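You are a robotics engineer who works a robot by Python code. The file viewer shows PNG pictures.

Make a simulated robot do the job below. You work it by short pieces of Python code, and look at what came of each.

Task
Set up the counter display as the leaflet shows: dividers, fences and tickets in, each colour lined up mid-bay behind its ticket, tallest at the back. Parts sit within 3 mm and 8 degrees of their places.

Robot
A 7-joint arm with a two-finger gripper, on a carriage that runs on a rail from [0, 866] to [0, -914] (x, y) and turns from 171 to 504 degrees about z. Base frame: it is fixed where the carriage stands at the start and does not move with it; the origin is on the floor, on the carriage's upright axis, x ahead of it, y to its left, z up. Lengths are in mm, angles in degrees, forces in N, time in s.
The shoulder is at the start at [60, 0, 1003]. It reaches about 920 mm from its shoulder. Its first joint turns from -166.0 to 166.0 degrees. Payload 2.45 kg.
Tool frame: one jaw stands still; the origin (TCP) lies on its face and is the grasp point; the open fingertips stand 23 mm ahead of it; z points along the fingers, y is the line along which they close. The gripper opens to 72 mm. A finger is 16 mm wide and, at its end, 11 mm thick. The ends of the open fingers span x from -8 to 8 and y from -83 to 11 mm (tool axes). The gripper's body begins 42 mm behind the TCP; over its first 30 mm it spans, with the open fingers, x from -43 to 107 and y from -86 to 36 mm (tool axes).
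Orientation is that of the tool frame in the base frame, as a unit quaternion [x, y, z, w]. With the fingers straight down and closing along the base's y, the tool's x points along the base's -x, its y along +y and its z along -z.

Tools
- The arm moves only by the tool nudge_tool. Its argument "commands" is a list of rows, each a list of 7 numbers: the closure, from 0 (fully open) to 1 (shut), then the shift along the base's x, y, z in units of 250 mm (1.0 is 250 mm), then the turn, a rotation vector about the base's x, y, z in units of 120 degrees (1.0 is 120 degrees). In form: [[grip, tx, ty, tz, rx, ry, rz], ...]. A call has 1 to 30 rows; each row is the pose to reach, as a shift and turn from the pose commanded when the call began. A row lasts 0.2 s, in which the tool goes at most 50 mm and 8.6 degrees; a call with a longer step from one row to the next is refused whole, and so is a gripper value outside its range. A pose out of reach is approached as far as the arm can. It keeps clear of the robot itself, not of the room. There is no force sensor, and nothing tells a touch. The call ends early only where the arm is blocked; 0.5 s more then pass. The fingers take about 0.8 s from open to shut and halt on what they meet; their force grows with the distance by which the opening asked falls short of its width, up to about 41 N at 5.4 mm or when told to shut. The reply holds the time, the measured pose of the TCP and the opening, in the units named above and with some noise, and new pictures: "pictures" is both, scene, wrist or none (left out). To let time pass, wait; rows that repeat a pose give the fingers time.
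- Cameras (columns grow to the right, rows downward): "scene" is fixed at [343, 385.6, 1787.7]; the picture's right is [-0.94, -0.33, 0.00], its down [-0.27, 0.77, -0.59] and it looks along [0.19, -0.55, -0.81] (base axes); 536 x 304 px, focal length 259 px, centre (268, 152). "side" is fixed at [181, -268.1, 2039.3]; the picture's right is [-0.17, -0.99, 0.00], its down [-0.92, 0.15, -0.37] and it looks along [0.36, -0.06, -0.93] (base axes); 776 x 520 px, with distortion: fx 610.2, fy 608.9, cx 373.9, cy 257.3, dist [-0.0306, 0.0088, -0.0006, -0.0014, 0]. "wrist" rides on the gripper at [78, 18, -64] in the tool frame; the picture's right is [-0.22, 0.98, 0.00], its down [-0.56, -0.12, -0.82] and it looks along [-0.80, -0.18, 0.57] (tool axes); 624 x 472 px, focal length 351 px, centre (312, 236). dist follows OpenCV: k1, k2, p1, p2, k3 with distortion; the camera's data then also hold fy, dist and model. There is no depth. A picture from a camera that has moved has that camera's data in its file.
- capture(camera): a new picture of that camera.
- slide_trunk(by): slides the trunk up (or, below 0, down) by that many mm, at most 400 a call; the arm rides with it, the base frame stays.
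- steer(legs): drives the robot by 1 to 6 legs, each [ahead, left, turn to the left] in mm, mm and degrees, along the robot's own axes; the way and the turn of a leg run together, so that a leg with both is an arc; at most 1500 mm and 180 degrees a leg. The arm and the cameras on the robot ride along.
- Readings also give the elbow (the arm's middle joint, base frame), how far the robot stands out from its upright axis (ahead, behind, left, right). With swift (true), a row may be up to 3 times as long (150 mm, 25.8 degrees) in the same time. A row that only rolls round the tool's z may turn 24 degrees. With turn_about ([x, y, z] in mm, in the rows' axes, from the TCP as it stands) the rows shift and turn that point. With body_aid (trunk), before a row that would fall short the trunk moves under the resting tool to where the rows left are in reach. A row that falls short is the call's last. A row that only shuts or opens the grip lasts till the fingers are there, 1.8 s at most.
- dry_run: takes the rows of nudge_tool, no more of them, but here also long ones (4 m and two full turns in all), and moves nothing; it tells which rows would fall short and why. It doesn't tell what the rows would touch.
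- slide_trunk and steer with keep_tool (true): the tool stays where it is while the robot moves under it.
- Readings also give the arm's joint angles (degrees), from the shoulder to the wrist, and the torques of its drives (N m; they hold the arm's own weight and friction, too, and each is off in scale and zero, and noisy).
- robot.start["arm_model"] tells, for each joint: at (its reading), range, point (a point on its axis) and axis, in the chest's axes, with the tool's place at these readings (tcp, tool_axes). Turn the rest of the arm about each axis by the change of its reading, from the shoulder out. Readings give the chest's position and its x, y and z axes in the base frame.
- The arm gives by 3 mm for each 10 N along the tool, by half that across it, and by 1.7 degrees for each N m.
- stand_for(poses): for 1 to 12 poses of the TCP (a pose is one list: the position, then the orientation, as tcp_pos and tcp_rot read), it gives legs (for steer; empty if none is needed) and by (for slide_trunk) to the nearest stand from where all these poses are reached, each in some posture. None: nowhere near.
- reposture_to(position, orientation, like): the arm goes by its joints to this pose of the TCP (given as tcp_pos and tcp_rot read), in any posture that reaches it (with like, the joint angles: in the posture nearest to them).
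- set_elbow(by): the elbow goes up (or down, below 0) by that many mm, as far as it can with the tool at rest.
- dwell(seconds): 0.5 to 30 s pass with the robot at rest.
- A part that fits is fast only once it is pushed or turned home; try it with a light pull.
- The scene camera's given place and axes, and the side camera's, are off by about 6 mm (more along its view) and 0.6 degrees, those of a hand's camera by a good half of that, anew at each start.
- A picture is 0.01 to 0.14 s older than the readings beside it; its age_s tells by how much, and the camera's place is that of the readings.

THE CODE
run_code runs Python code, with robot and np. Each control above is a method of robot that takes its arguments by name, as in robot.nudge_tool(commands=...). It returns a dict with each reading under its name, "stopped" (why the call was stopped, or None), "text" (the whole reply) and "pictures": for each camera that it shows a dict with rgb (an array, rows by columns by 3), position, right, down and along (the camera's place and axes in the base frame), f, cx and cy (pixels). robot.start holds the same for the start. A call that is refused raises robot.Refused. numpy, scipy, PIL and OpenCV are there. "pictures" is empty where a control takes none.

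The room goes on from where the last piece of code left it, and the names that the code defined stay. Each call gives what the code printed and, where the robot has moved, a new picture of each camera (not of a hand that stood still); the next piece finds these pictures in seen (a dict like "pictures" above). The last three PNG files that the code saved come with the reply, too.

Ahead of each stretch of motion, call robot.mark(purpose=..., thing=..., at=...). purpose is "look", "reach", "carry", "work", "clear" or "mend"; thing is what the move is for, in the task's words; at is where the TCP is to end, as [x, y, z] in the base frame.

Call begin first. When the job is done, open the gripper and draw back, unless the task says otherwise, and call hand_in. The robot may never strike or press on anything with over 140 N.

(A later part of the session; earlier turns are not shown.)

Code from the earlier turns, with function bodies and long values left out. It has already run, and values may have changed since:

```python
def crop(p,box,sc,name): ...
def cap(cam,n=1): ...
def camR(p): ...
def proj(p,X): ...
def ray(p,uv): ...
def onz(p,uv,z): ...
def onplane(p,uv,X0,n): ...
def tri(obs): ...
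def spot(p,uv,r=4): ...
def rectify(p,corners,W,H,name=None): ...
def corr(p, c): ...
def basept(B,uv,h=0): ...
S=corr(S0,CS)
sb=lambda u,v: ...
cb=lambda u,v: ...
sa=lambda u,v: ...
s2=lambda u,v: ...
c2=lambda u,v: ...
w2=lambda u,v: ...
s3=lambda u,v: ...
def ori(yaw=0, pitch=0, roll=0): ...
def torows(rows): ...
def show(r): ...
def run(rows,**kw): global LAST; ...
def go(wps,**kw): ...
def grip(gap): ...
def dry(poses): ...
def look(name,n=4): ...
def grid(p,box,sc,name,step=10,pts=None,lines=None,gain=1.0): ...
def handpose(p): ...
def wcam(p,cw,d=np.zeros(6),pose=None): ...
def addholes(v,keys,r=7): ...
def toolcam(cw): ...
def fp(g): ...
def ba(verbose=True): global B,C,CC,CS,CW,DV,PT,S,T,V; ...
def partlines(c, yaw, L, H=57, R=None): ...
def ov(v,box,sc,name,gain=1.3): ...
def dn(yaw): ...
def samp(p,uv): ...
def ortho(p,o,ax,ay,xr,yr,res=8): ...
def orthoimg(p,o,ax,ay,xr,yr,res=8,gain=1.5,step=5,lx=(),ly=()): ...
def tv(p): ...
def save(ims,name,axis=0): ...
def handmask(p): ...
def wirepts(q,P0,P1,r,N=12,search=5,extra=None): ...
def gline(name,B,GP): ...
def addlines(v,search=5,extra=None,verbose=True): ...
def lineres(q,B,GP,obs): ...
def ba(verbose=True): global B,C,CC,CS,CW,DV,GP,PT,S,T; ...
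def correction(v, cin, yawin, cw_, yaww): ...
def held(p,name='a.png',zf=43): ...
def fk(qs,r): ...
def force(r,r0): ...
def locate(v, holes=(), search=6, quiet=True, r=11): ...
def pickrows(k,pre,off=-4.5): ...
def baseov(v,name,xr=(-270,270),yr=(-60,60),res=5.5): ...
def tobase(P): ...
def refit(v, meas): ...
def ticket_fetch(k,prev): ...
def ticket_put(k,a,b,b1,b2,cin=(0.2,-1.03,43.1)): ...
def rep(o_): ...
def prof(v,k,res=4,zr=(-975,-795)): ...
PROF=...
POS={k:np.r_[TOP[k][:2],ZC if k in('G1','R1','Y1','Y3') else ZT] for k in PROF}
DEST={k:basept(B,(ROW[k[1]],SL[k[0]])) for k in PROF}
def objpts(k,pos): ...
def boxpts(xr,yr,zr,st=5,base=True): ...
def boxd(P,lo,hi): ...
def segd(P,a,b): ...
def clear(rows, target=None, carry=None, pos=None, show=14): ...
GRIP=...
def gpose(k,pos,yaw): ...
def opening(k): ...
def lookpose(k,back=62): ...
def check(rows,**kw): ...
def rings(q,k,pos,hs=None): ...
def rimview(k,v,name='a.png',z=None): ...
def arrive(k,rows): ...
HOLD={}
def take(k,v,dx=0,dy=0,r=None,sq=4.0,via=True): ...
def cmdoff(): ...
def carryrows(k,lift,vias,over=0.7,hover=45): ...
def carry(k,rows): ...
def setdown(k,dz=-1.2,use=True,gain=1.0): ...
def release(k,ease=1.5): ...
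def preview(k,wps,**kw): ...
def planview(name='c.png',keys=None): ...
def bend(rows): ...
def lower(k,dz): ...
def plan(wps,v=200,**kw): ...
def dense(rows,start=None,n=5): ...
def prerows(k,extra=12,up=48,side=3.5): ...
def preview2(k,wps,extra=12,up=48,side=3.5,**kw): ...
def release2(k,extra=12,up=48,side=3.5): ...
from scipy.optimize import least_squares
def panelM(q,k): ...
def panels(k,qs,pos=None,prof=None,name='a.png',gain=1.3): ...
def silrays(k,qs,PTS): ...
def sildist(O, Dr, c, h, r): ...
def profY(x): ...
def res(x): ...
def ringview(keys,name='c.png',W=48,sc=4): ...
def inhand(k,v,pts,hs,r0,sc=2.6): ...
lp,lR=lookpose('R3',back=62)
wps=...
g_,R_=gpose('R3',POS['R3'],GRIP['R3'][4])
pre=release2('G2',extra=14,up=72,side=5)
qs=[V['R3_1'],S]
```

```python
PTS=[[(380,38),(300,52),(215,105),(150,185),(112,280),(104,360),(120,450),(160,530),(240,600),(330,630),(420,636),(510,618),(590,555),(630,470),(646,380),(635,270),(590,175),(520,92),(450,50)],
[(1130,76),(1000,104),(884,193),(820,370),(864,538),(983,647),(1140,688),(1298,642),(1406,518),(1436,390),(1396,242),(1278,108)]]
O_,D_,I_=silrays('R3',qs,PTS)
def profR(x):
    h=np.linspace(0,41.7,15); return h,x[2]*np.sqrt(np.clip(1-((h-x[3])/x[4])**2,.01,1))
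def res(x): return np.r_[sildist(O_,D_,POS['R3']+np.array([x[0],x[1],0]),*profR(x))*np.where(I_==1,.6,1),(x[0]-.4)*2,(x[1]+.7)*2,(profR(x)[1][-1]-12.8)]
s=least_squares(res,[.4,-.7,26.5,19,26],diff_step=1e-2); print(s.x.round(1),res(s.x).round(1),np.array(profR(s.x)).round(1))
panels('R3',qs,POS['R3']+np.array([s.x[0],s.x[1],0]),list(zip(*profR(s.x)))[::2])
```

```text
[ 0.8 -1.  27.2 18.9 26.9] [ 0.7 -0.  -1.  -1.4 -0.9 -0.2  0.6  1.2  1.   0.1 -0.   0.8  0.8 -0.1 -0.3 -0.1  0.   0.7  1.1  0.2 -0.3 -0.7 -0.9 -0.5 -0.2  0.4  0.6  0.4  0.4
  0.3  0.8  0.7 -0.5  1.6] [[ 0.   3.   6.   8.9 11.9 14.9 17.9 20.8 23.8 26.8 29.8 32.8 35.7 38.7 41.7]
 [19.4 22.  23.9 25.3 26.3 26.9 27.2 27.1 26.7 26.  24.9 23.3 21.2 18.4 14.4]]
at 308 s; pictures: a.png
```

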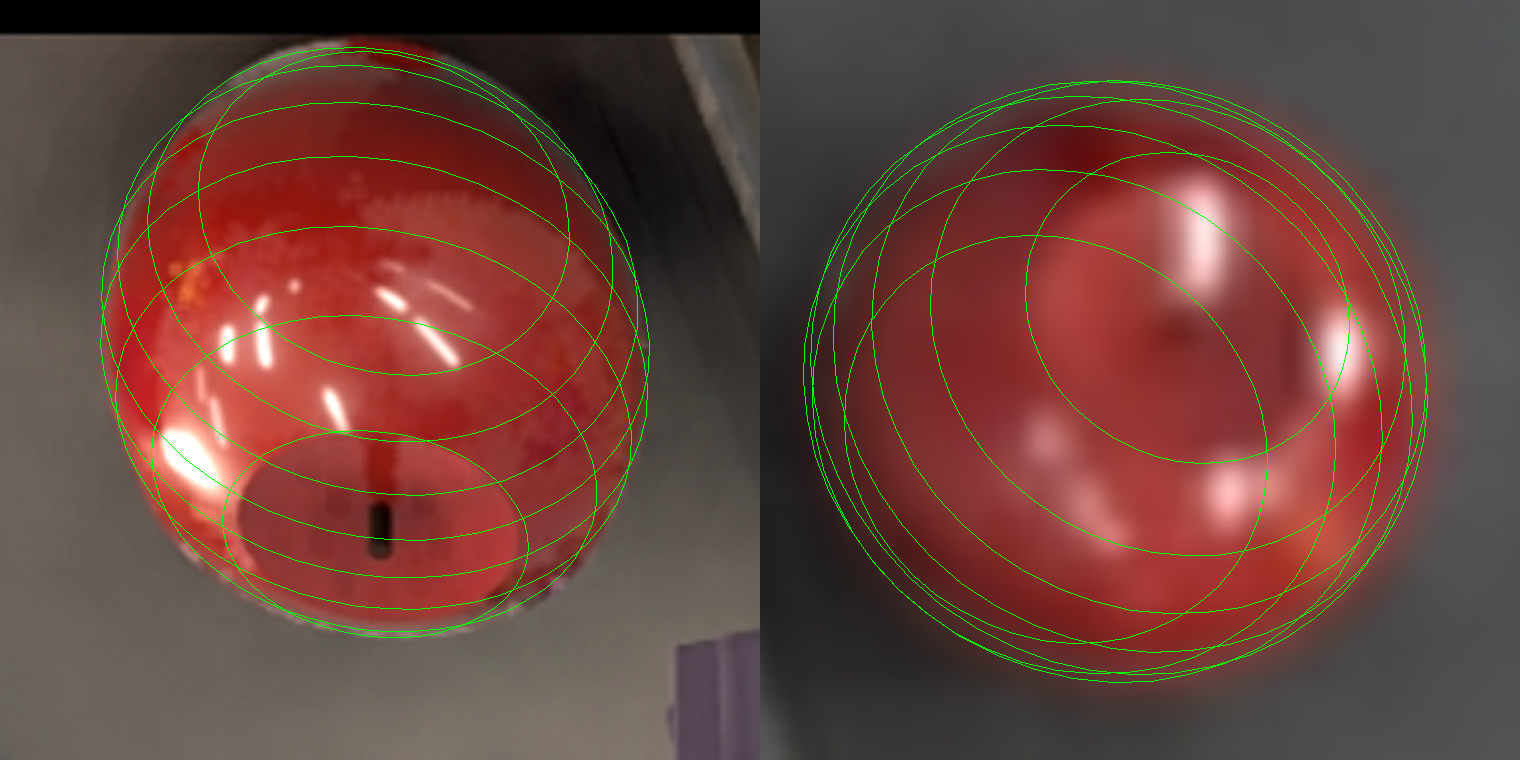

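```python
PROF['R3']=[(0,19),(10,25),(21,26.8),(33,23.5),(41.7,13)]
GRIP['R3']=(22,26.7,17,13,-10,0)
g_,R_=gpose('R3',DEST['R3'],0); pos=dict(POS); pos['R3']=DEST['R3']; clear([(g_,R_,53),(g_,R_,63),(g_+R_.apply([0,4,0]),R_,63)],target='R3',pos=pos,show=25)
take('R3','R3_1',0.3,-0.9,26.7,sq=5.0)
rows=carryrows('R3',85,[(474,-620,915,-5),(480,-480,920,0),(480,-300,920,0)],over=-4.5,hover=60)
sub=rows[::max(1,-(-len(rows)//29))]+[rows[-1]]; t_=robot.dry_run(commands=torows(sub))['text']; print(t_)
clear(dense(rows[:-2],n=3),carry=('R3',HOLD['R3']['cin'],HOLD['R3']['ax']),show=25)
```

```text
reach 513 div-fing 10; fence-body 10; R2-body 12; div-body 16
  reach 386 
t 309.7 tcp [470.0, -677.8, 845.7] err [-0.64  0.31 -0.62] rot err [-0.09  0.1  -0.29] gap 50.7 stopped None
   q [3.2, 48.1, -11.9, 129.6, -37.3, -15.5, 45.4] tau [-0.13, -22.0, -1.04, -1.41, 0.01, -0.17, 0.0] elbow [385.3, -612.2, 1338.3]
off [0.38 0.45 1.25] tgt [ 485.21 -254.93  875.98]
  reach 509 R2-body 13; R2-held 14
every row is in reach
  reach 508 R2-held 14; fence-held 19; div-fing 20; R2-body 21; div-held 23
at 310 s; pictures: scene, wrist, side, b.png
```

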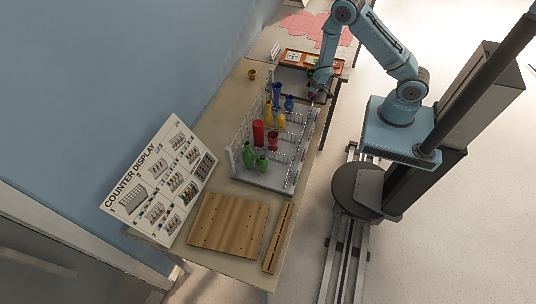

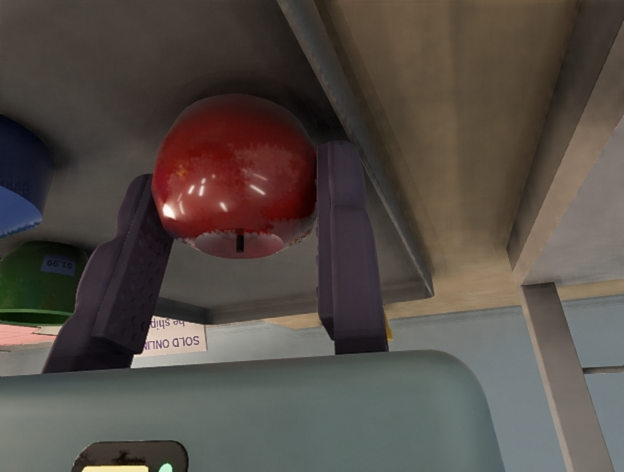

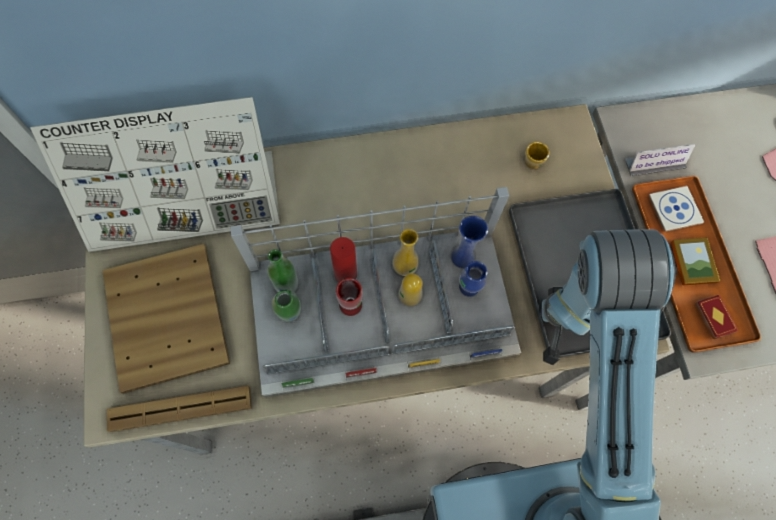

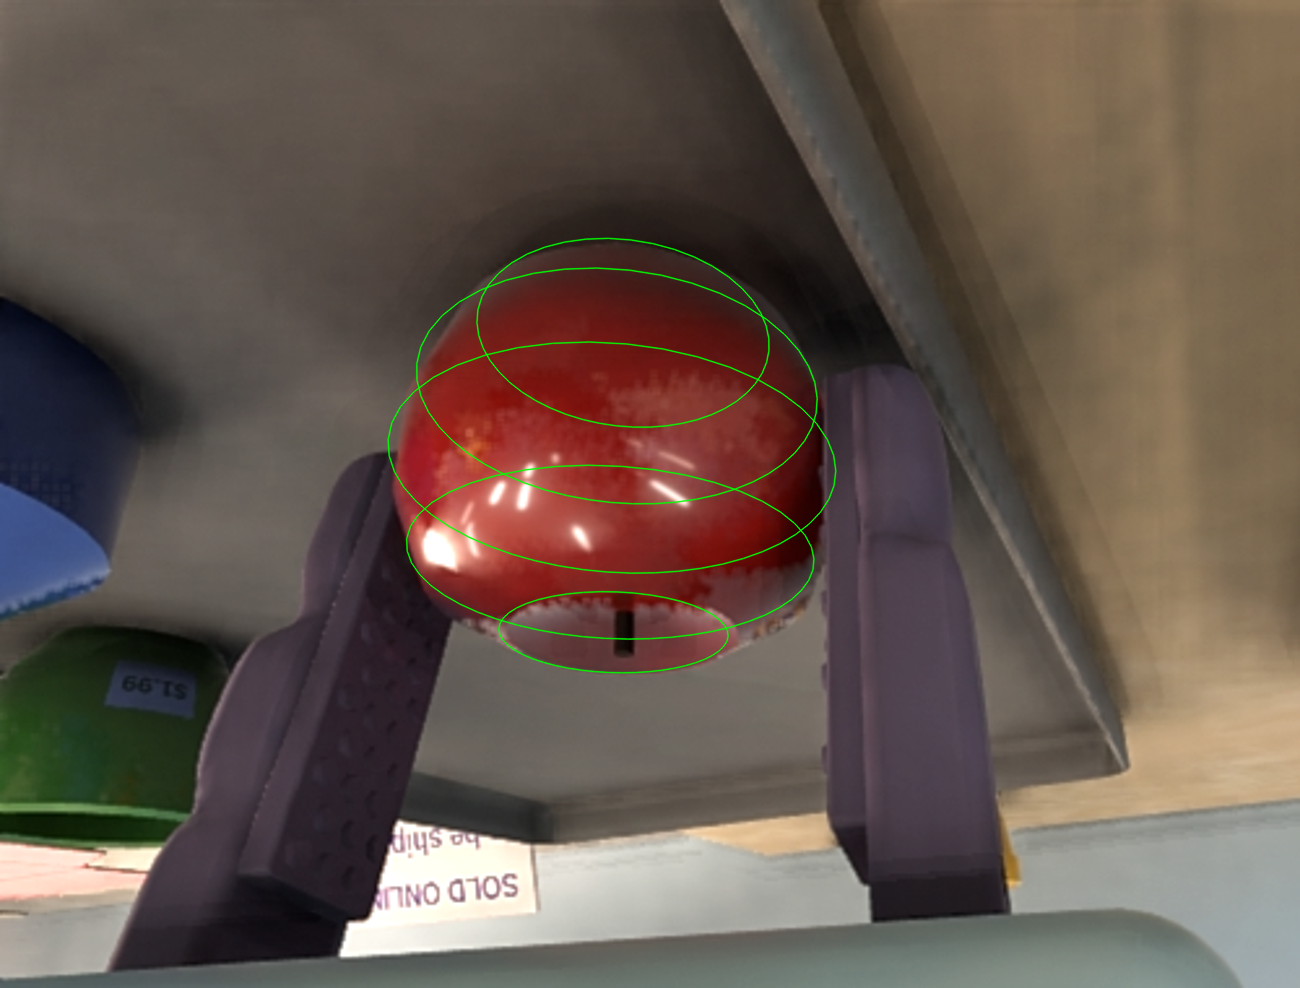

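```python
carry('R3',rows)
```

```text
t 314.0 tcp [485.6, -256.2, 879.9] err [ 0.39 -1.27 -0.58] rot err [ 0.21 -0.44  0.14] gap 50.7 stopped None
   q [-37.9, 49.4, 3.9, 105.3, -43.8, 21.7, 70.7] tau [0.2, -25.92, 0.61, -5.11, -0.15, 0.03, -0.01] elbow [323.2, -380.8, 1328.8]
hand-cmd+off [-0.55 -0.13  1.09] foot [-0.23 -0.02  6.15]
at 314 s; pictures: scene, wrist, side, b.png
```

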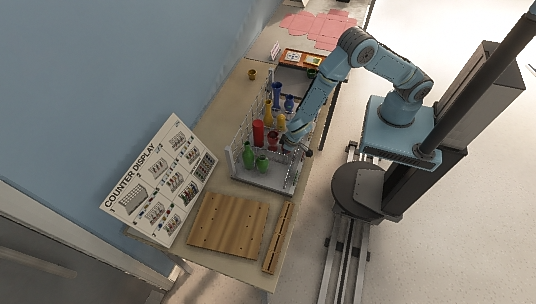

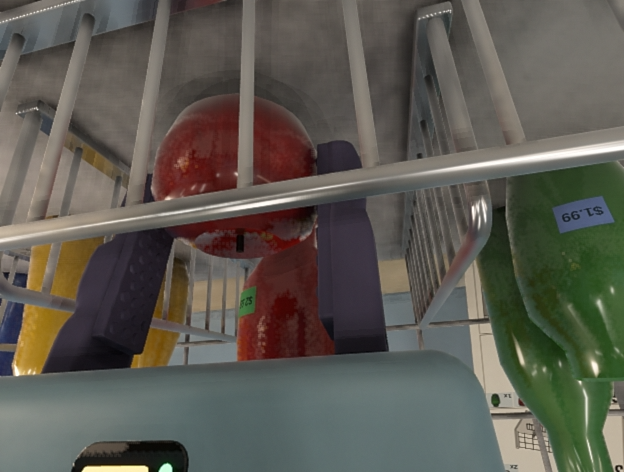

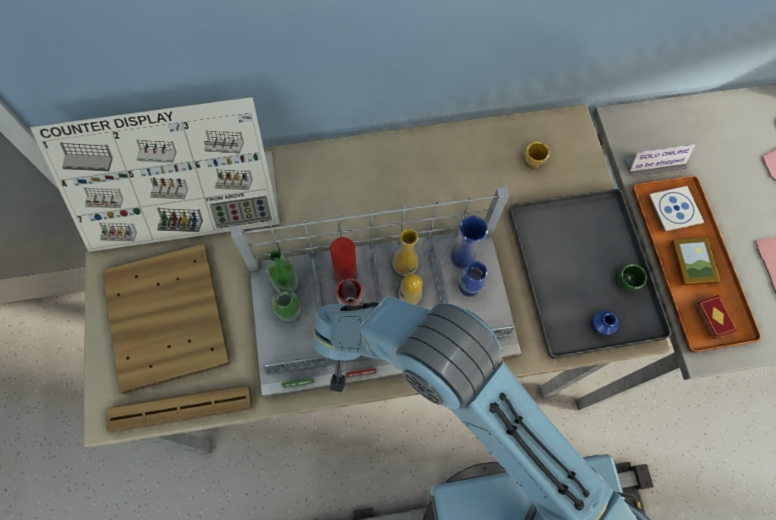

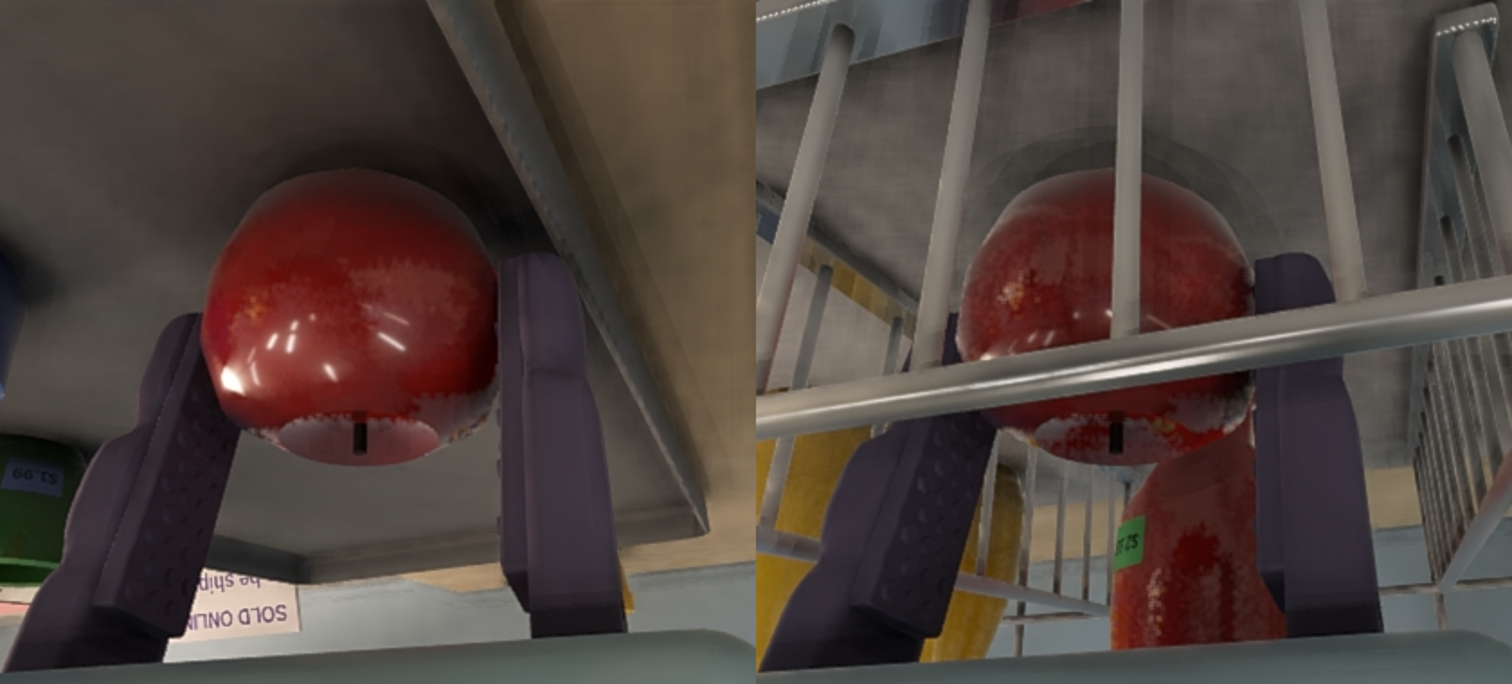

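```python
HOLD['R3']['tgt']=HOLD['R3']['tgt']+np.array([0,.5,0]); setdown('R3',dz=-2.2,use=False)
```

```text
t 314.9 tcp [484.2, -255.7, 875.1] err [-1.01 -1.27  1.32] rot err [ 0.01 -0.44 -0.11] gap 50.7 stopped None
   q [-38.3, 50.0, 3.5, 105.0, -43.8, 21.4, 71.0] tau [-1.28, -22.36, 0.51, -3.96, -0.01, -0.09, 0.04] elbow [322.4, -376.4, 1328.4]
force [ 1.6  -1.5   7.69]
hand-cmd+off [-0.52 -0.03  2.04] foot [-0.25  0.5   0.44]
at 315 s; pictures: scene, wrist, side, b.png
```

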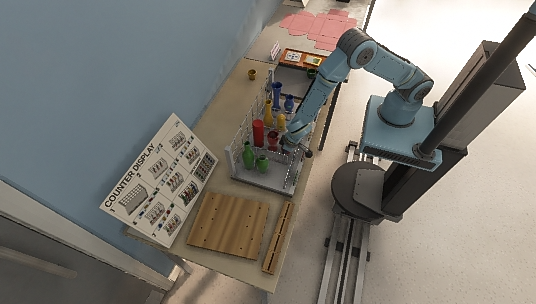

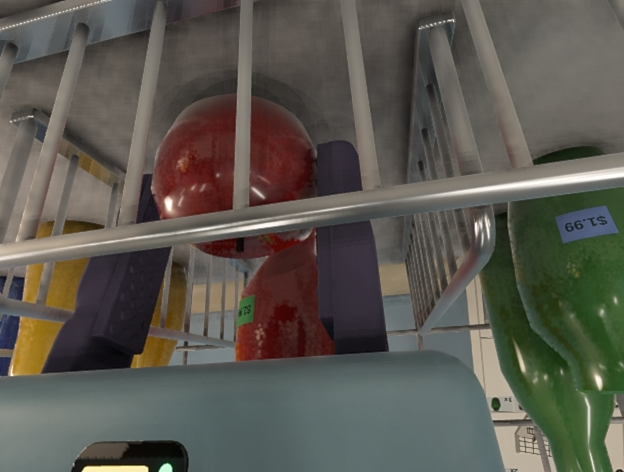

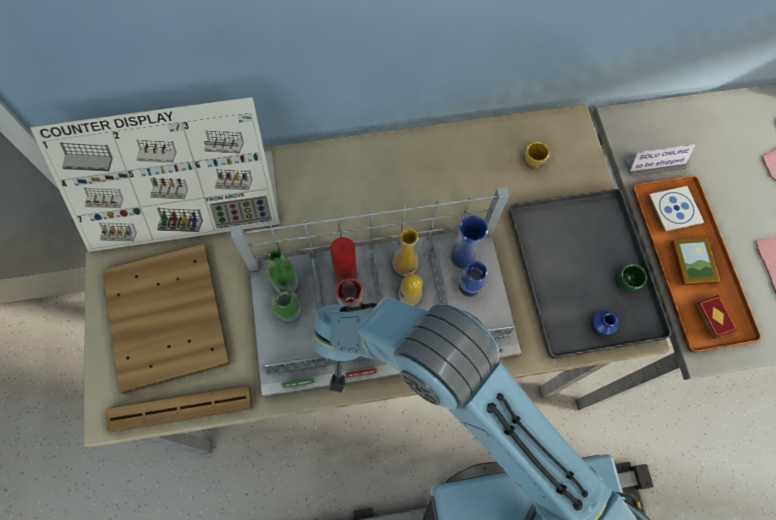

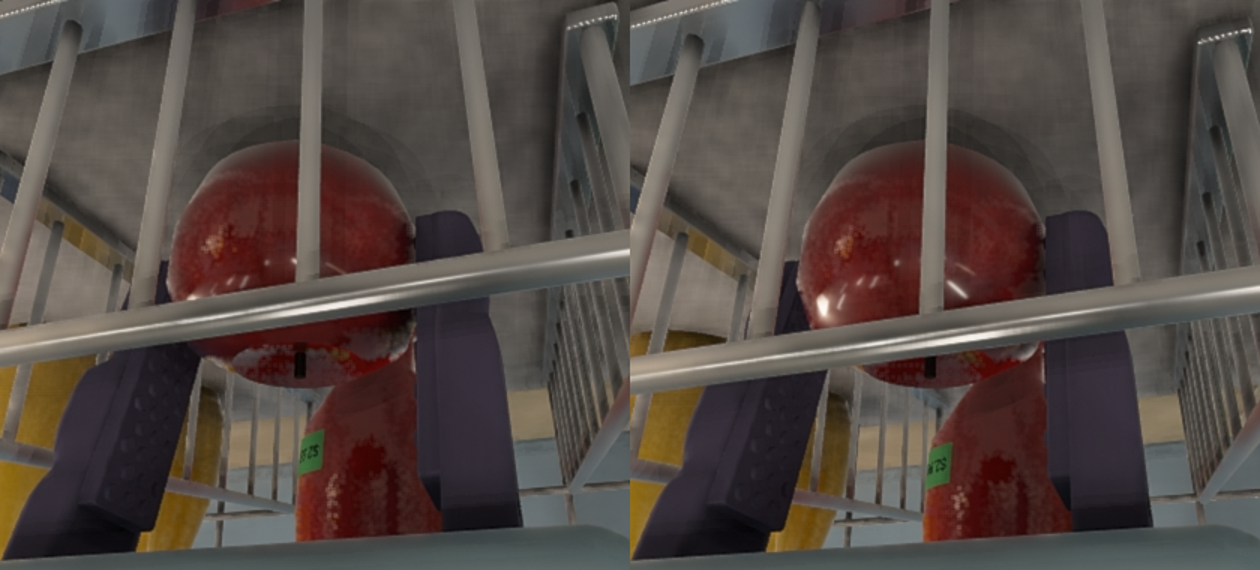

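```python
lp,lR=lookpose('B3',back=62); print(lp)
wps=[(np.array([462,-340,966.]),None),(np.array([440,-640,958.]),ori(-10,12),opening('B3')),(lp+np.array([-2,15,30.]),lR,opening('B3')),(lp,lR,opening('B3'),150)]
preview2('R3',wps,extra=12,up=88,side=4.5,v=230,blend=50)
g_,R_=gpose('B3',POS['B3'],GRIP['B3'][4]); print(g_); check([(g_,R_,70)],target='B3')
```

```text
[ 427.5  -760.98  904.05]
0 [ 484.4 -251.2  878.9]   reach 511 R3-fing 1; fence-body 11; div-fing 11
1 [ 481.7 -249.9  891.2]   reach 511 R3-fing 4
2 [ 475.5 -249.7  918.1]   reach 508 R3-fing 9
3 [ 469.7 -253.6  942.6]   reach 503 
4 [ 465.6 -269.   958.5]   reach 495 
5 [ 463.2 -308.2  964.4]   reach 480 
6 [ 460.9 -352.7  965.2]   reach 454 
  reach 427 
rows 15
  reach 498 
every row is in reach
[ 437.63 -768.88  843.19]
rows 1
  reach 392 
every row is in reach
at 315 s; pictures: scene, wrist, side
```

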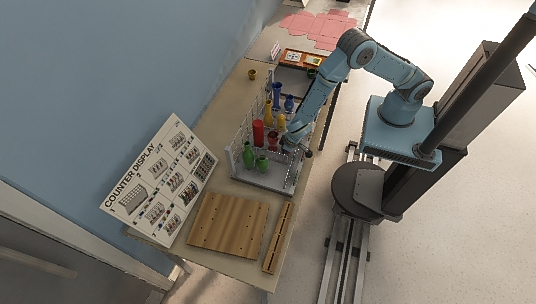

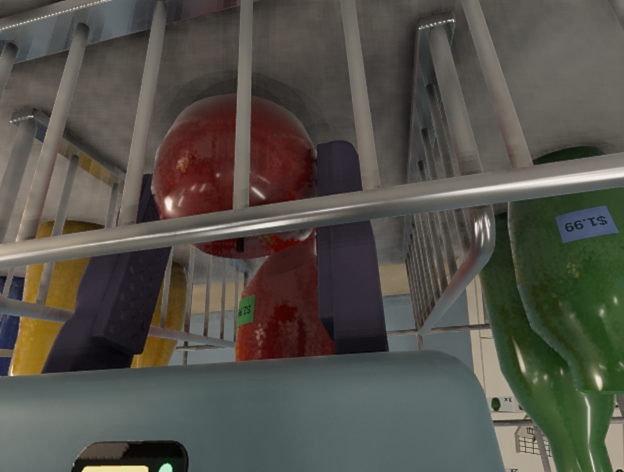

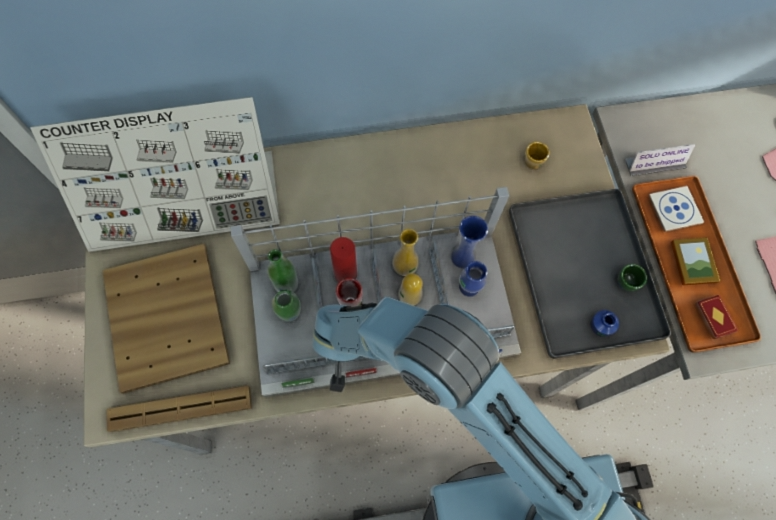

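```python
pre=release2('R3',extra=12,up=88,side=4.5); arrive('B3',plan(pre+wps,v=230,blend=50)); ringview(['G2','R2','R3','Y2'])
qs=[V['B3_1'],S,V['R3_1'],V['G2_2']]; panels('B3',qs,name='b.png',gain=1.6)
```

```text
t 315.6 tcp [483.9, -255.6, 873.5] err [-1.31 -1.17 -2.28] rot err [-0.23  0.03 -0.03] gap 62.7 stopped None
   q [-37.8, 50.2, 4.1, 104.7, -43.7, 22.2, 70.2] tau [-0.24, -26.06, 0.34, -4.25, -0.11, -0.02, 0.0] elbow [324.7, -379.1, 1329.5]
t 319.7 tcp [426.9, -762.6, 903.3] err [-0.6  -1.62 -0.75] rot err [ 0.04 -0.12  0.  ] gap 67.6 stopped None
   q [27.7, 37.9, 1.4, 132.4, -48.9, -2.1, 38.7] tau [-0.9, -20.28, 0.36, -2.69, 0.06, -0.01, 0.11] elbow [306.8, -716.4, 1391.6]
at 320 s; pictures: scene, wrist, side, a.png, c.png, b.png
```

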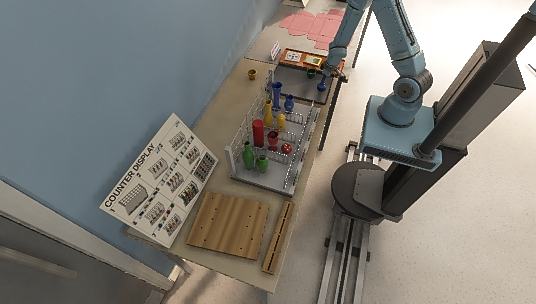

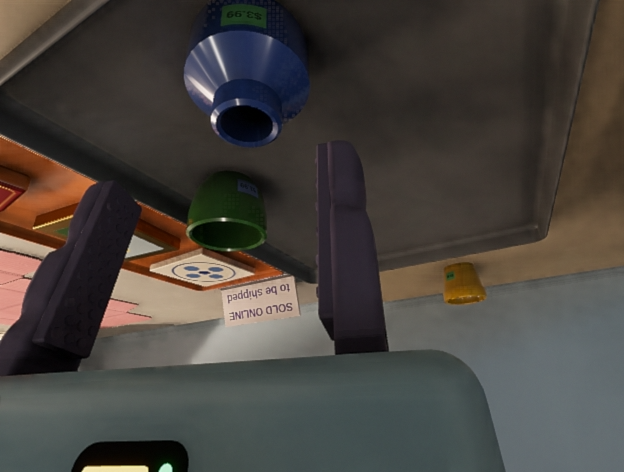

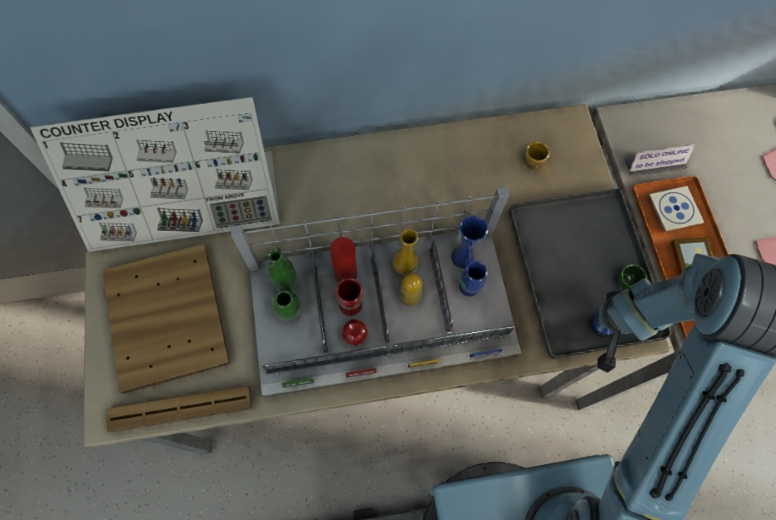

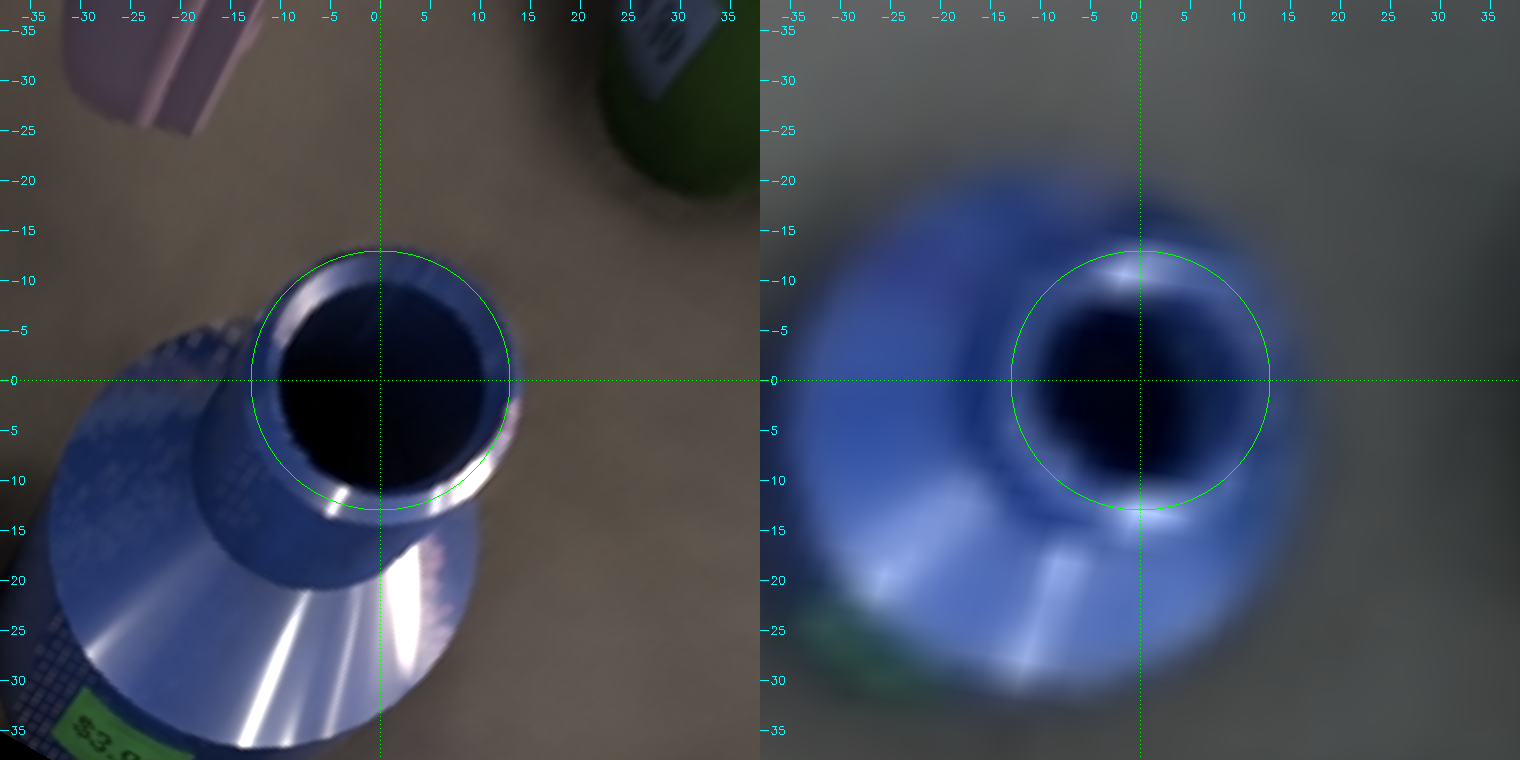

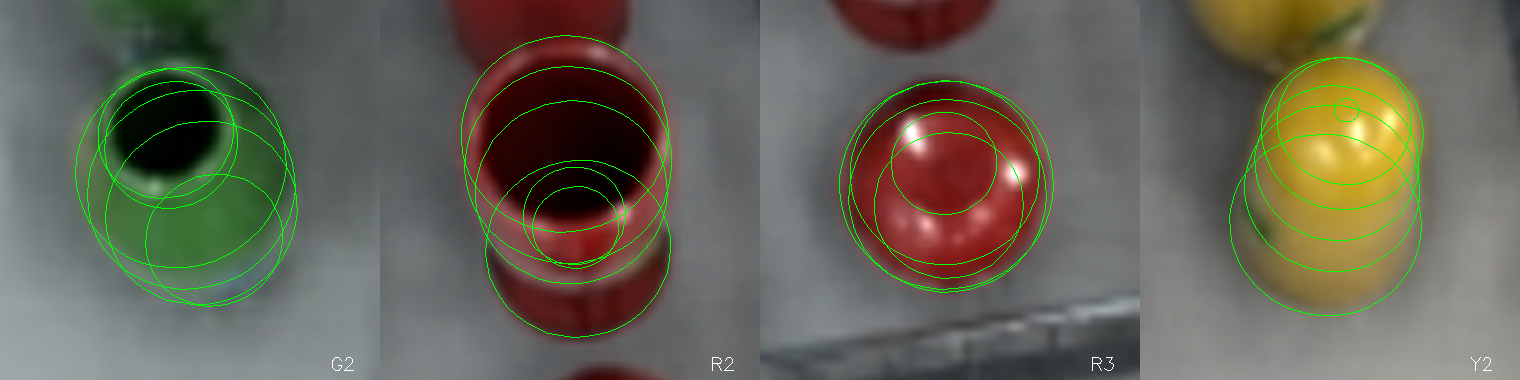

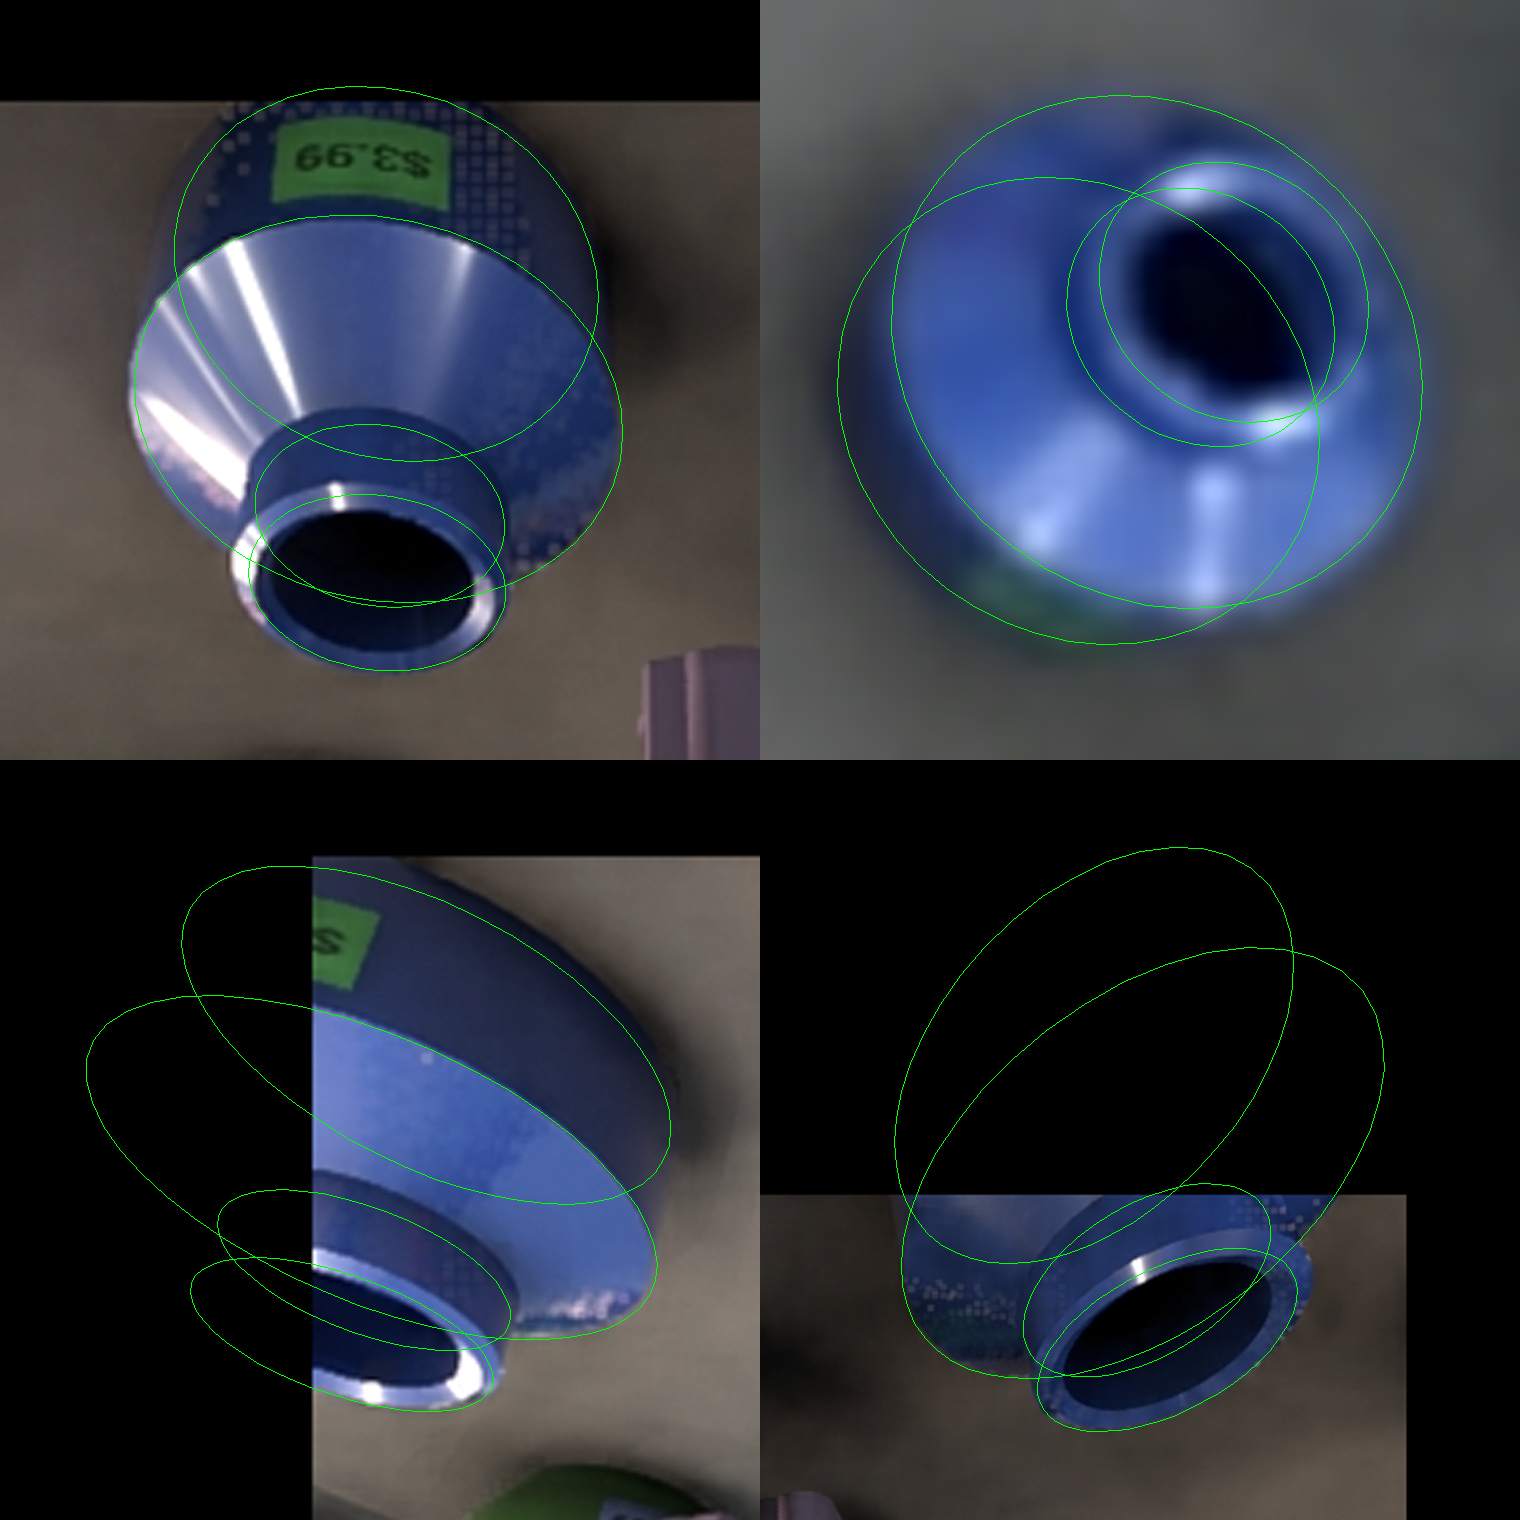

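```python
PROF['B3']=[(0,25.8),(22,26.2),(33,13.9),(42.6,13.9)]; PROF['B2']=[(0,21),(12,17),(48,26.5),(58,26),(76,16.5),(93,21.2)]
g_,R_=gpose('B3',DEST['B3'],0); pos=dict(POS); pos['B3']=DEST['B3']; clear([(g_,R_,53),(g_,R_,63),(g_+R_.apply([0,4,0]),R_,63)],target='B3',pos=pos,show=25)
take('B3','B3_1',-0.3,-0.4,26.2,sq=4.8)
rows=carryrows('B3',62,[(465,-690,895,-8),(485,-590,905,0),(486,-540,900,0)],over=-4.5,hover=45)
sub=rows[::max(1,-(-len(rows)//29))]+[rows[-1]]; t_=robot.dry_run(commands=torows(sub))['text']; print(t_)
clear(dense(rows[:-2],n=3),carry=('B3',HOLD['B3']['cin'],HOLD['B3']['ax']),show=25)
```

```text
reach 402 fence-body 10; div-body 14; B2-body 15; div-fing 16
  reach 391 
t 321.8 tcp [437.8, -769.4, 843.5] err [-0.42 -1.42 -0.53] rot err [ 0.06 -0.12 -0.11] gap 48.7 stopped None
   q [19.7, 48.0, -8.7, 128.6, -46.2, -12.8, 43.4] tau [-0.33, -22.03, -1.2, -1.65, 0.04, -0.05, 0.0] elbow [368.2, -702.1, 1339.2]
off [0.4  0.5  0.84] tgt [ 485.41 -505.89  873.69]
  reach 400 B2-held 13; B2-body 14
every row is in reach
  reach 399 B2-held 13; fence-held 16; B2-body 20; div-fing 21
at 322 s; pictures: scene, wrist, side, b.png
```

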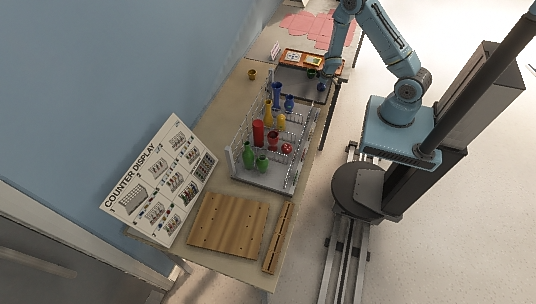

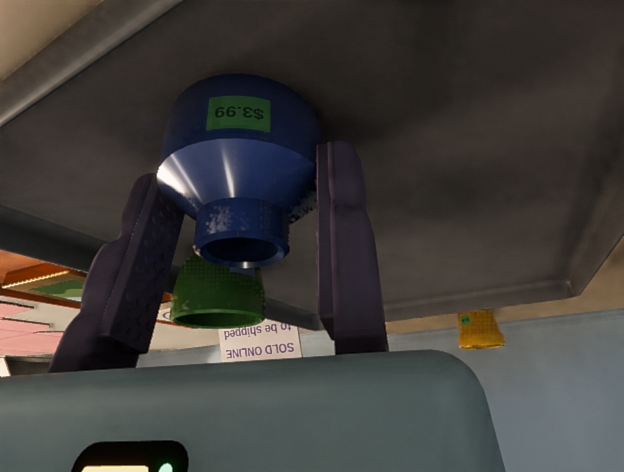

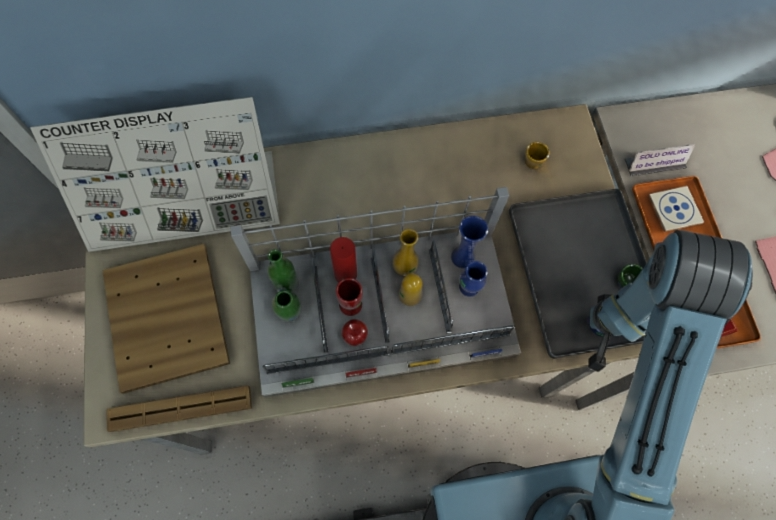

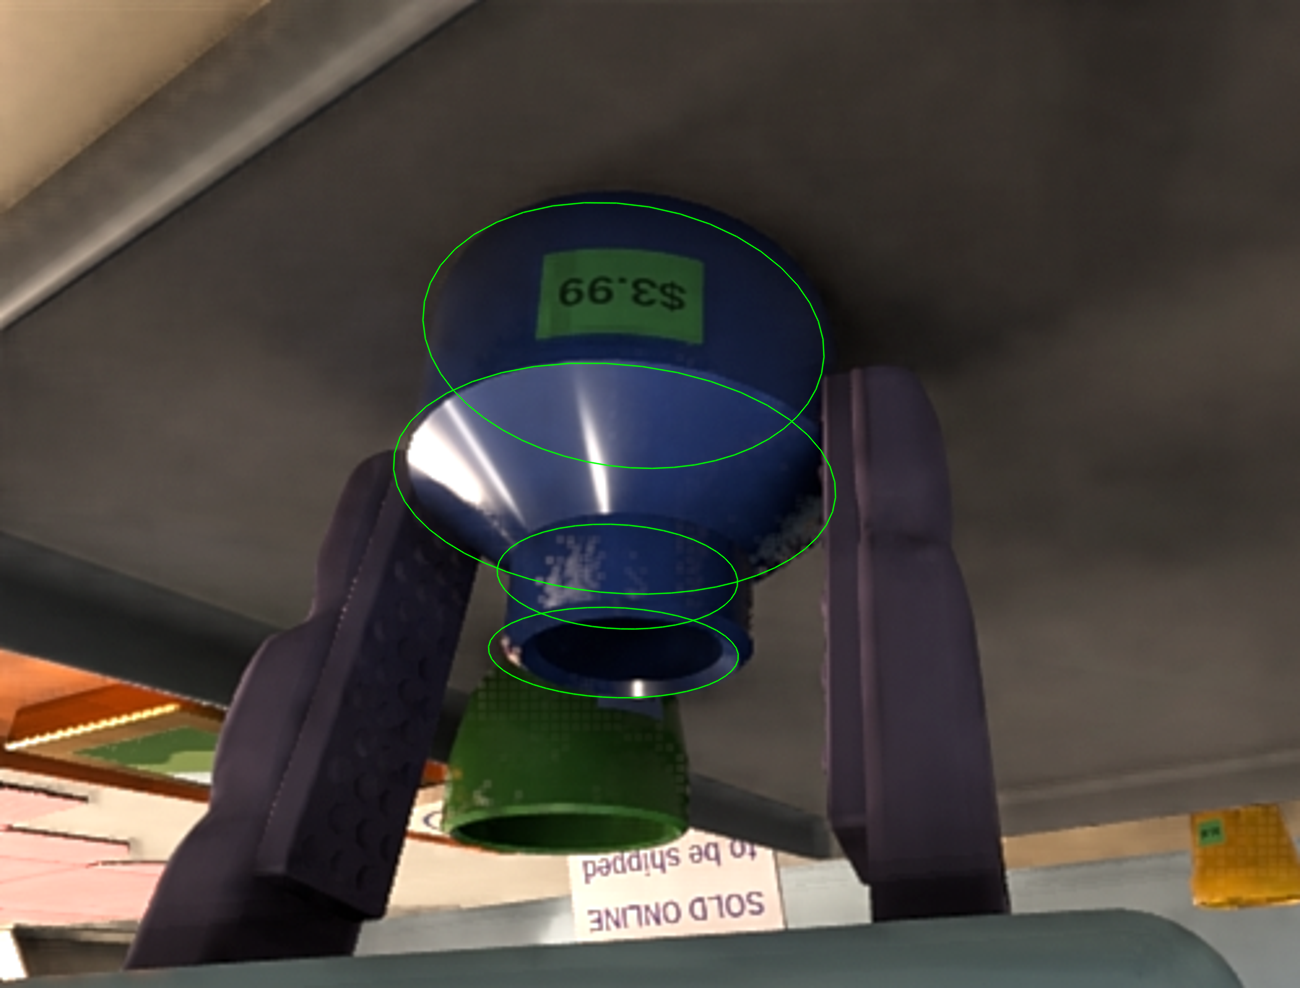

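```python
carry('B3',rows)
```

```text
t 324.9 tcp [484.7, -505.9, 877.2] err [-0.71 -0.01 -0.99] rot err [ 0.22 -0.14  0.14] gap 48.7 stopped None
   q [-15.1, 43.2, -4.6, 127.1, -44.8, -1.7, 57.8] tau [-0.73, -21.56, -0.3, -2.31, 0.11, 0.02, 0.06] elbow [357.0, -512.0, 1367.1]
hand-cmd+off [-0.61  0.62 -0.31] foot [-0.47  0.77  4.29]
at 325 s; pictures: scene, wrist, side, b.png
```

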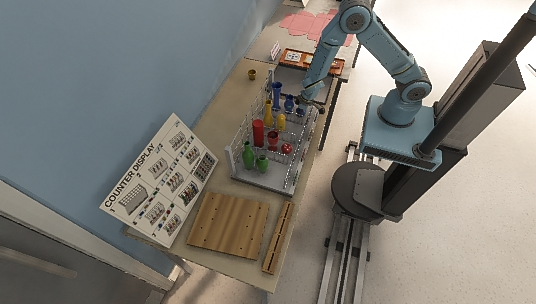

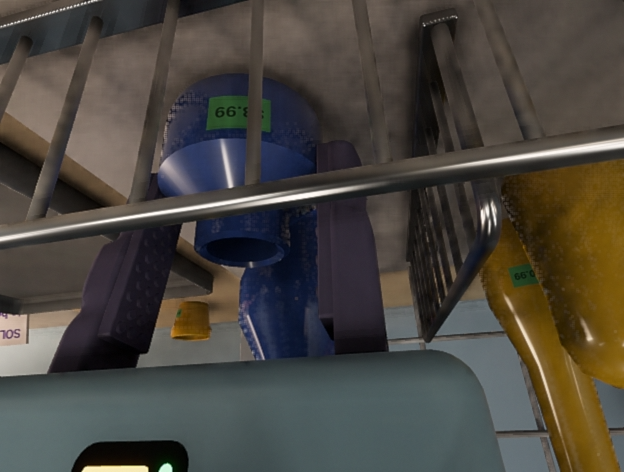

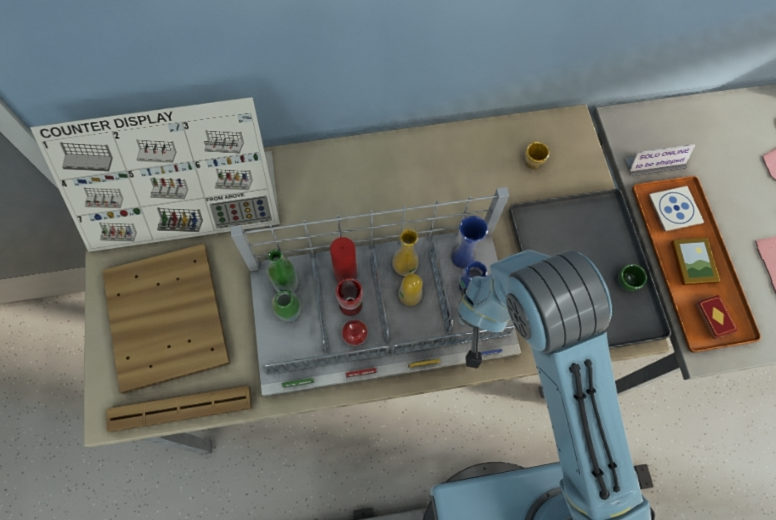

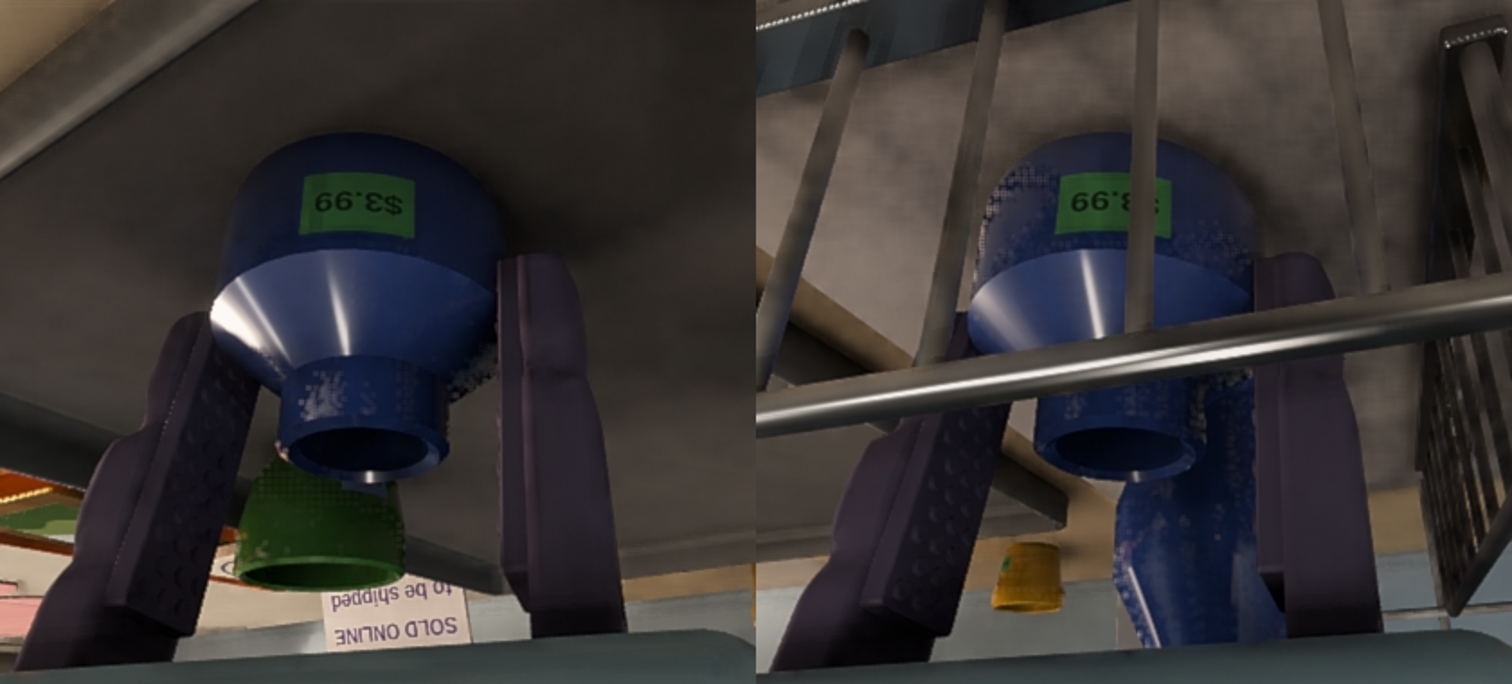

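```python
HOLD['B3']['tgt']=HOLD['B3']['tgt']+np.array([.4,.1,0]); setdown('B3',dz=-1.7,use=False)
```

```text
t 325.6 tcp [485.1, -506.3, 874.4] err [-0.71 -0.51  2.41] rot err [ 0.1  -0.25  0.13] gap 48.7 stopped None
   q [-15.9, 43.9, -5.5, 126.9, -44.2, -2.5, 58.0] tau [-0.43, -18.87, -0.33, -2.39, -0.06, -0.03, -0.04] elbow [357.4, -504.8, 1367.6]
force [-2.51  0.48  6.92]
hand-cmd+off [0.39 0.96 2.9 ] foot [0.99 1.13 1.35]
at 326 s; pictures: scene, wrist, side, b.png
```

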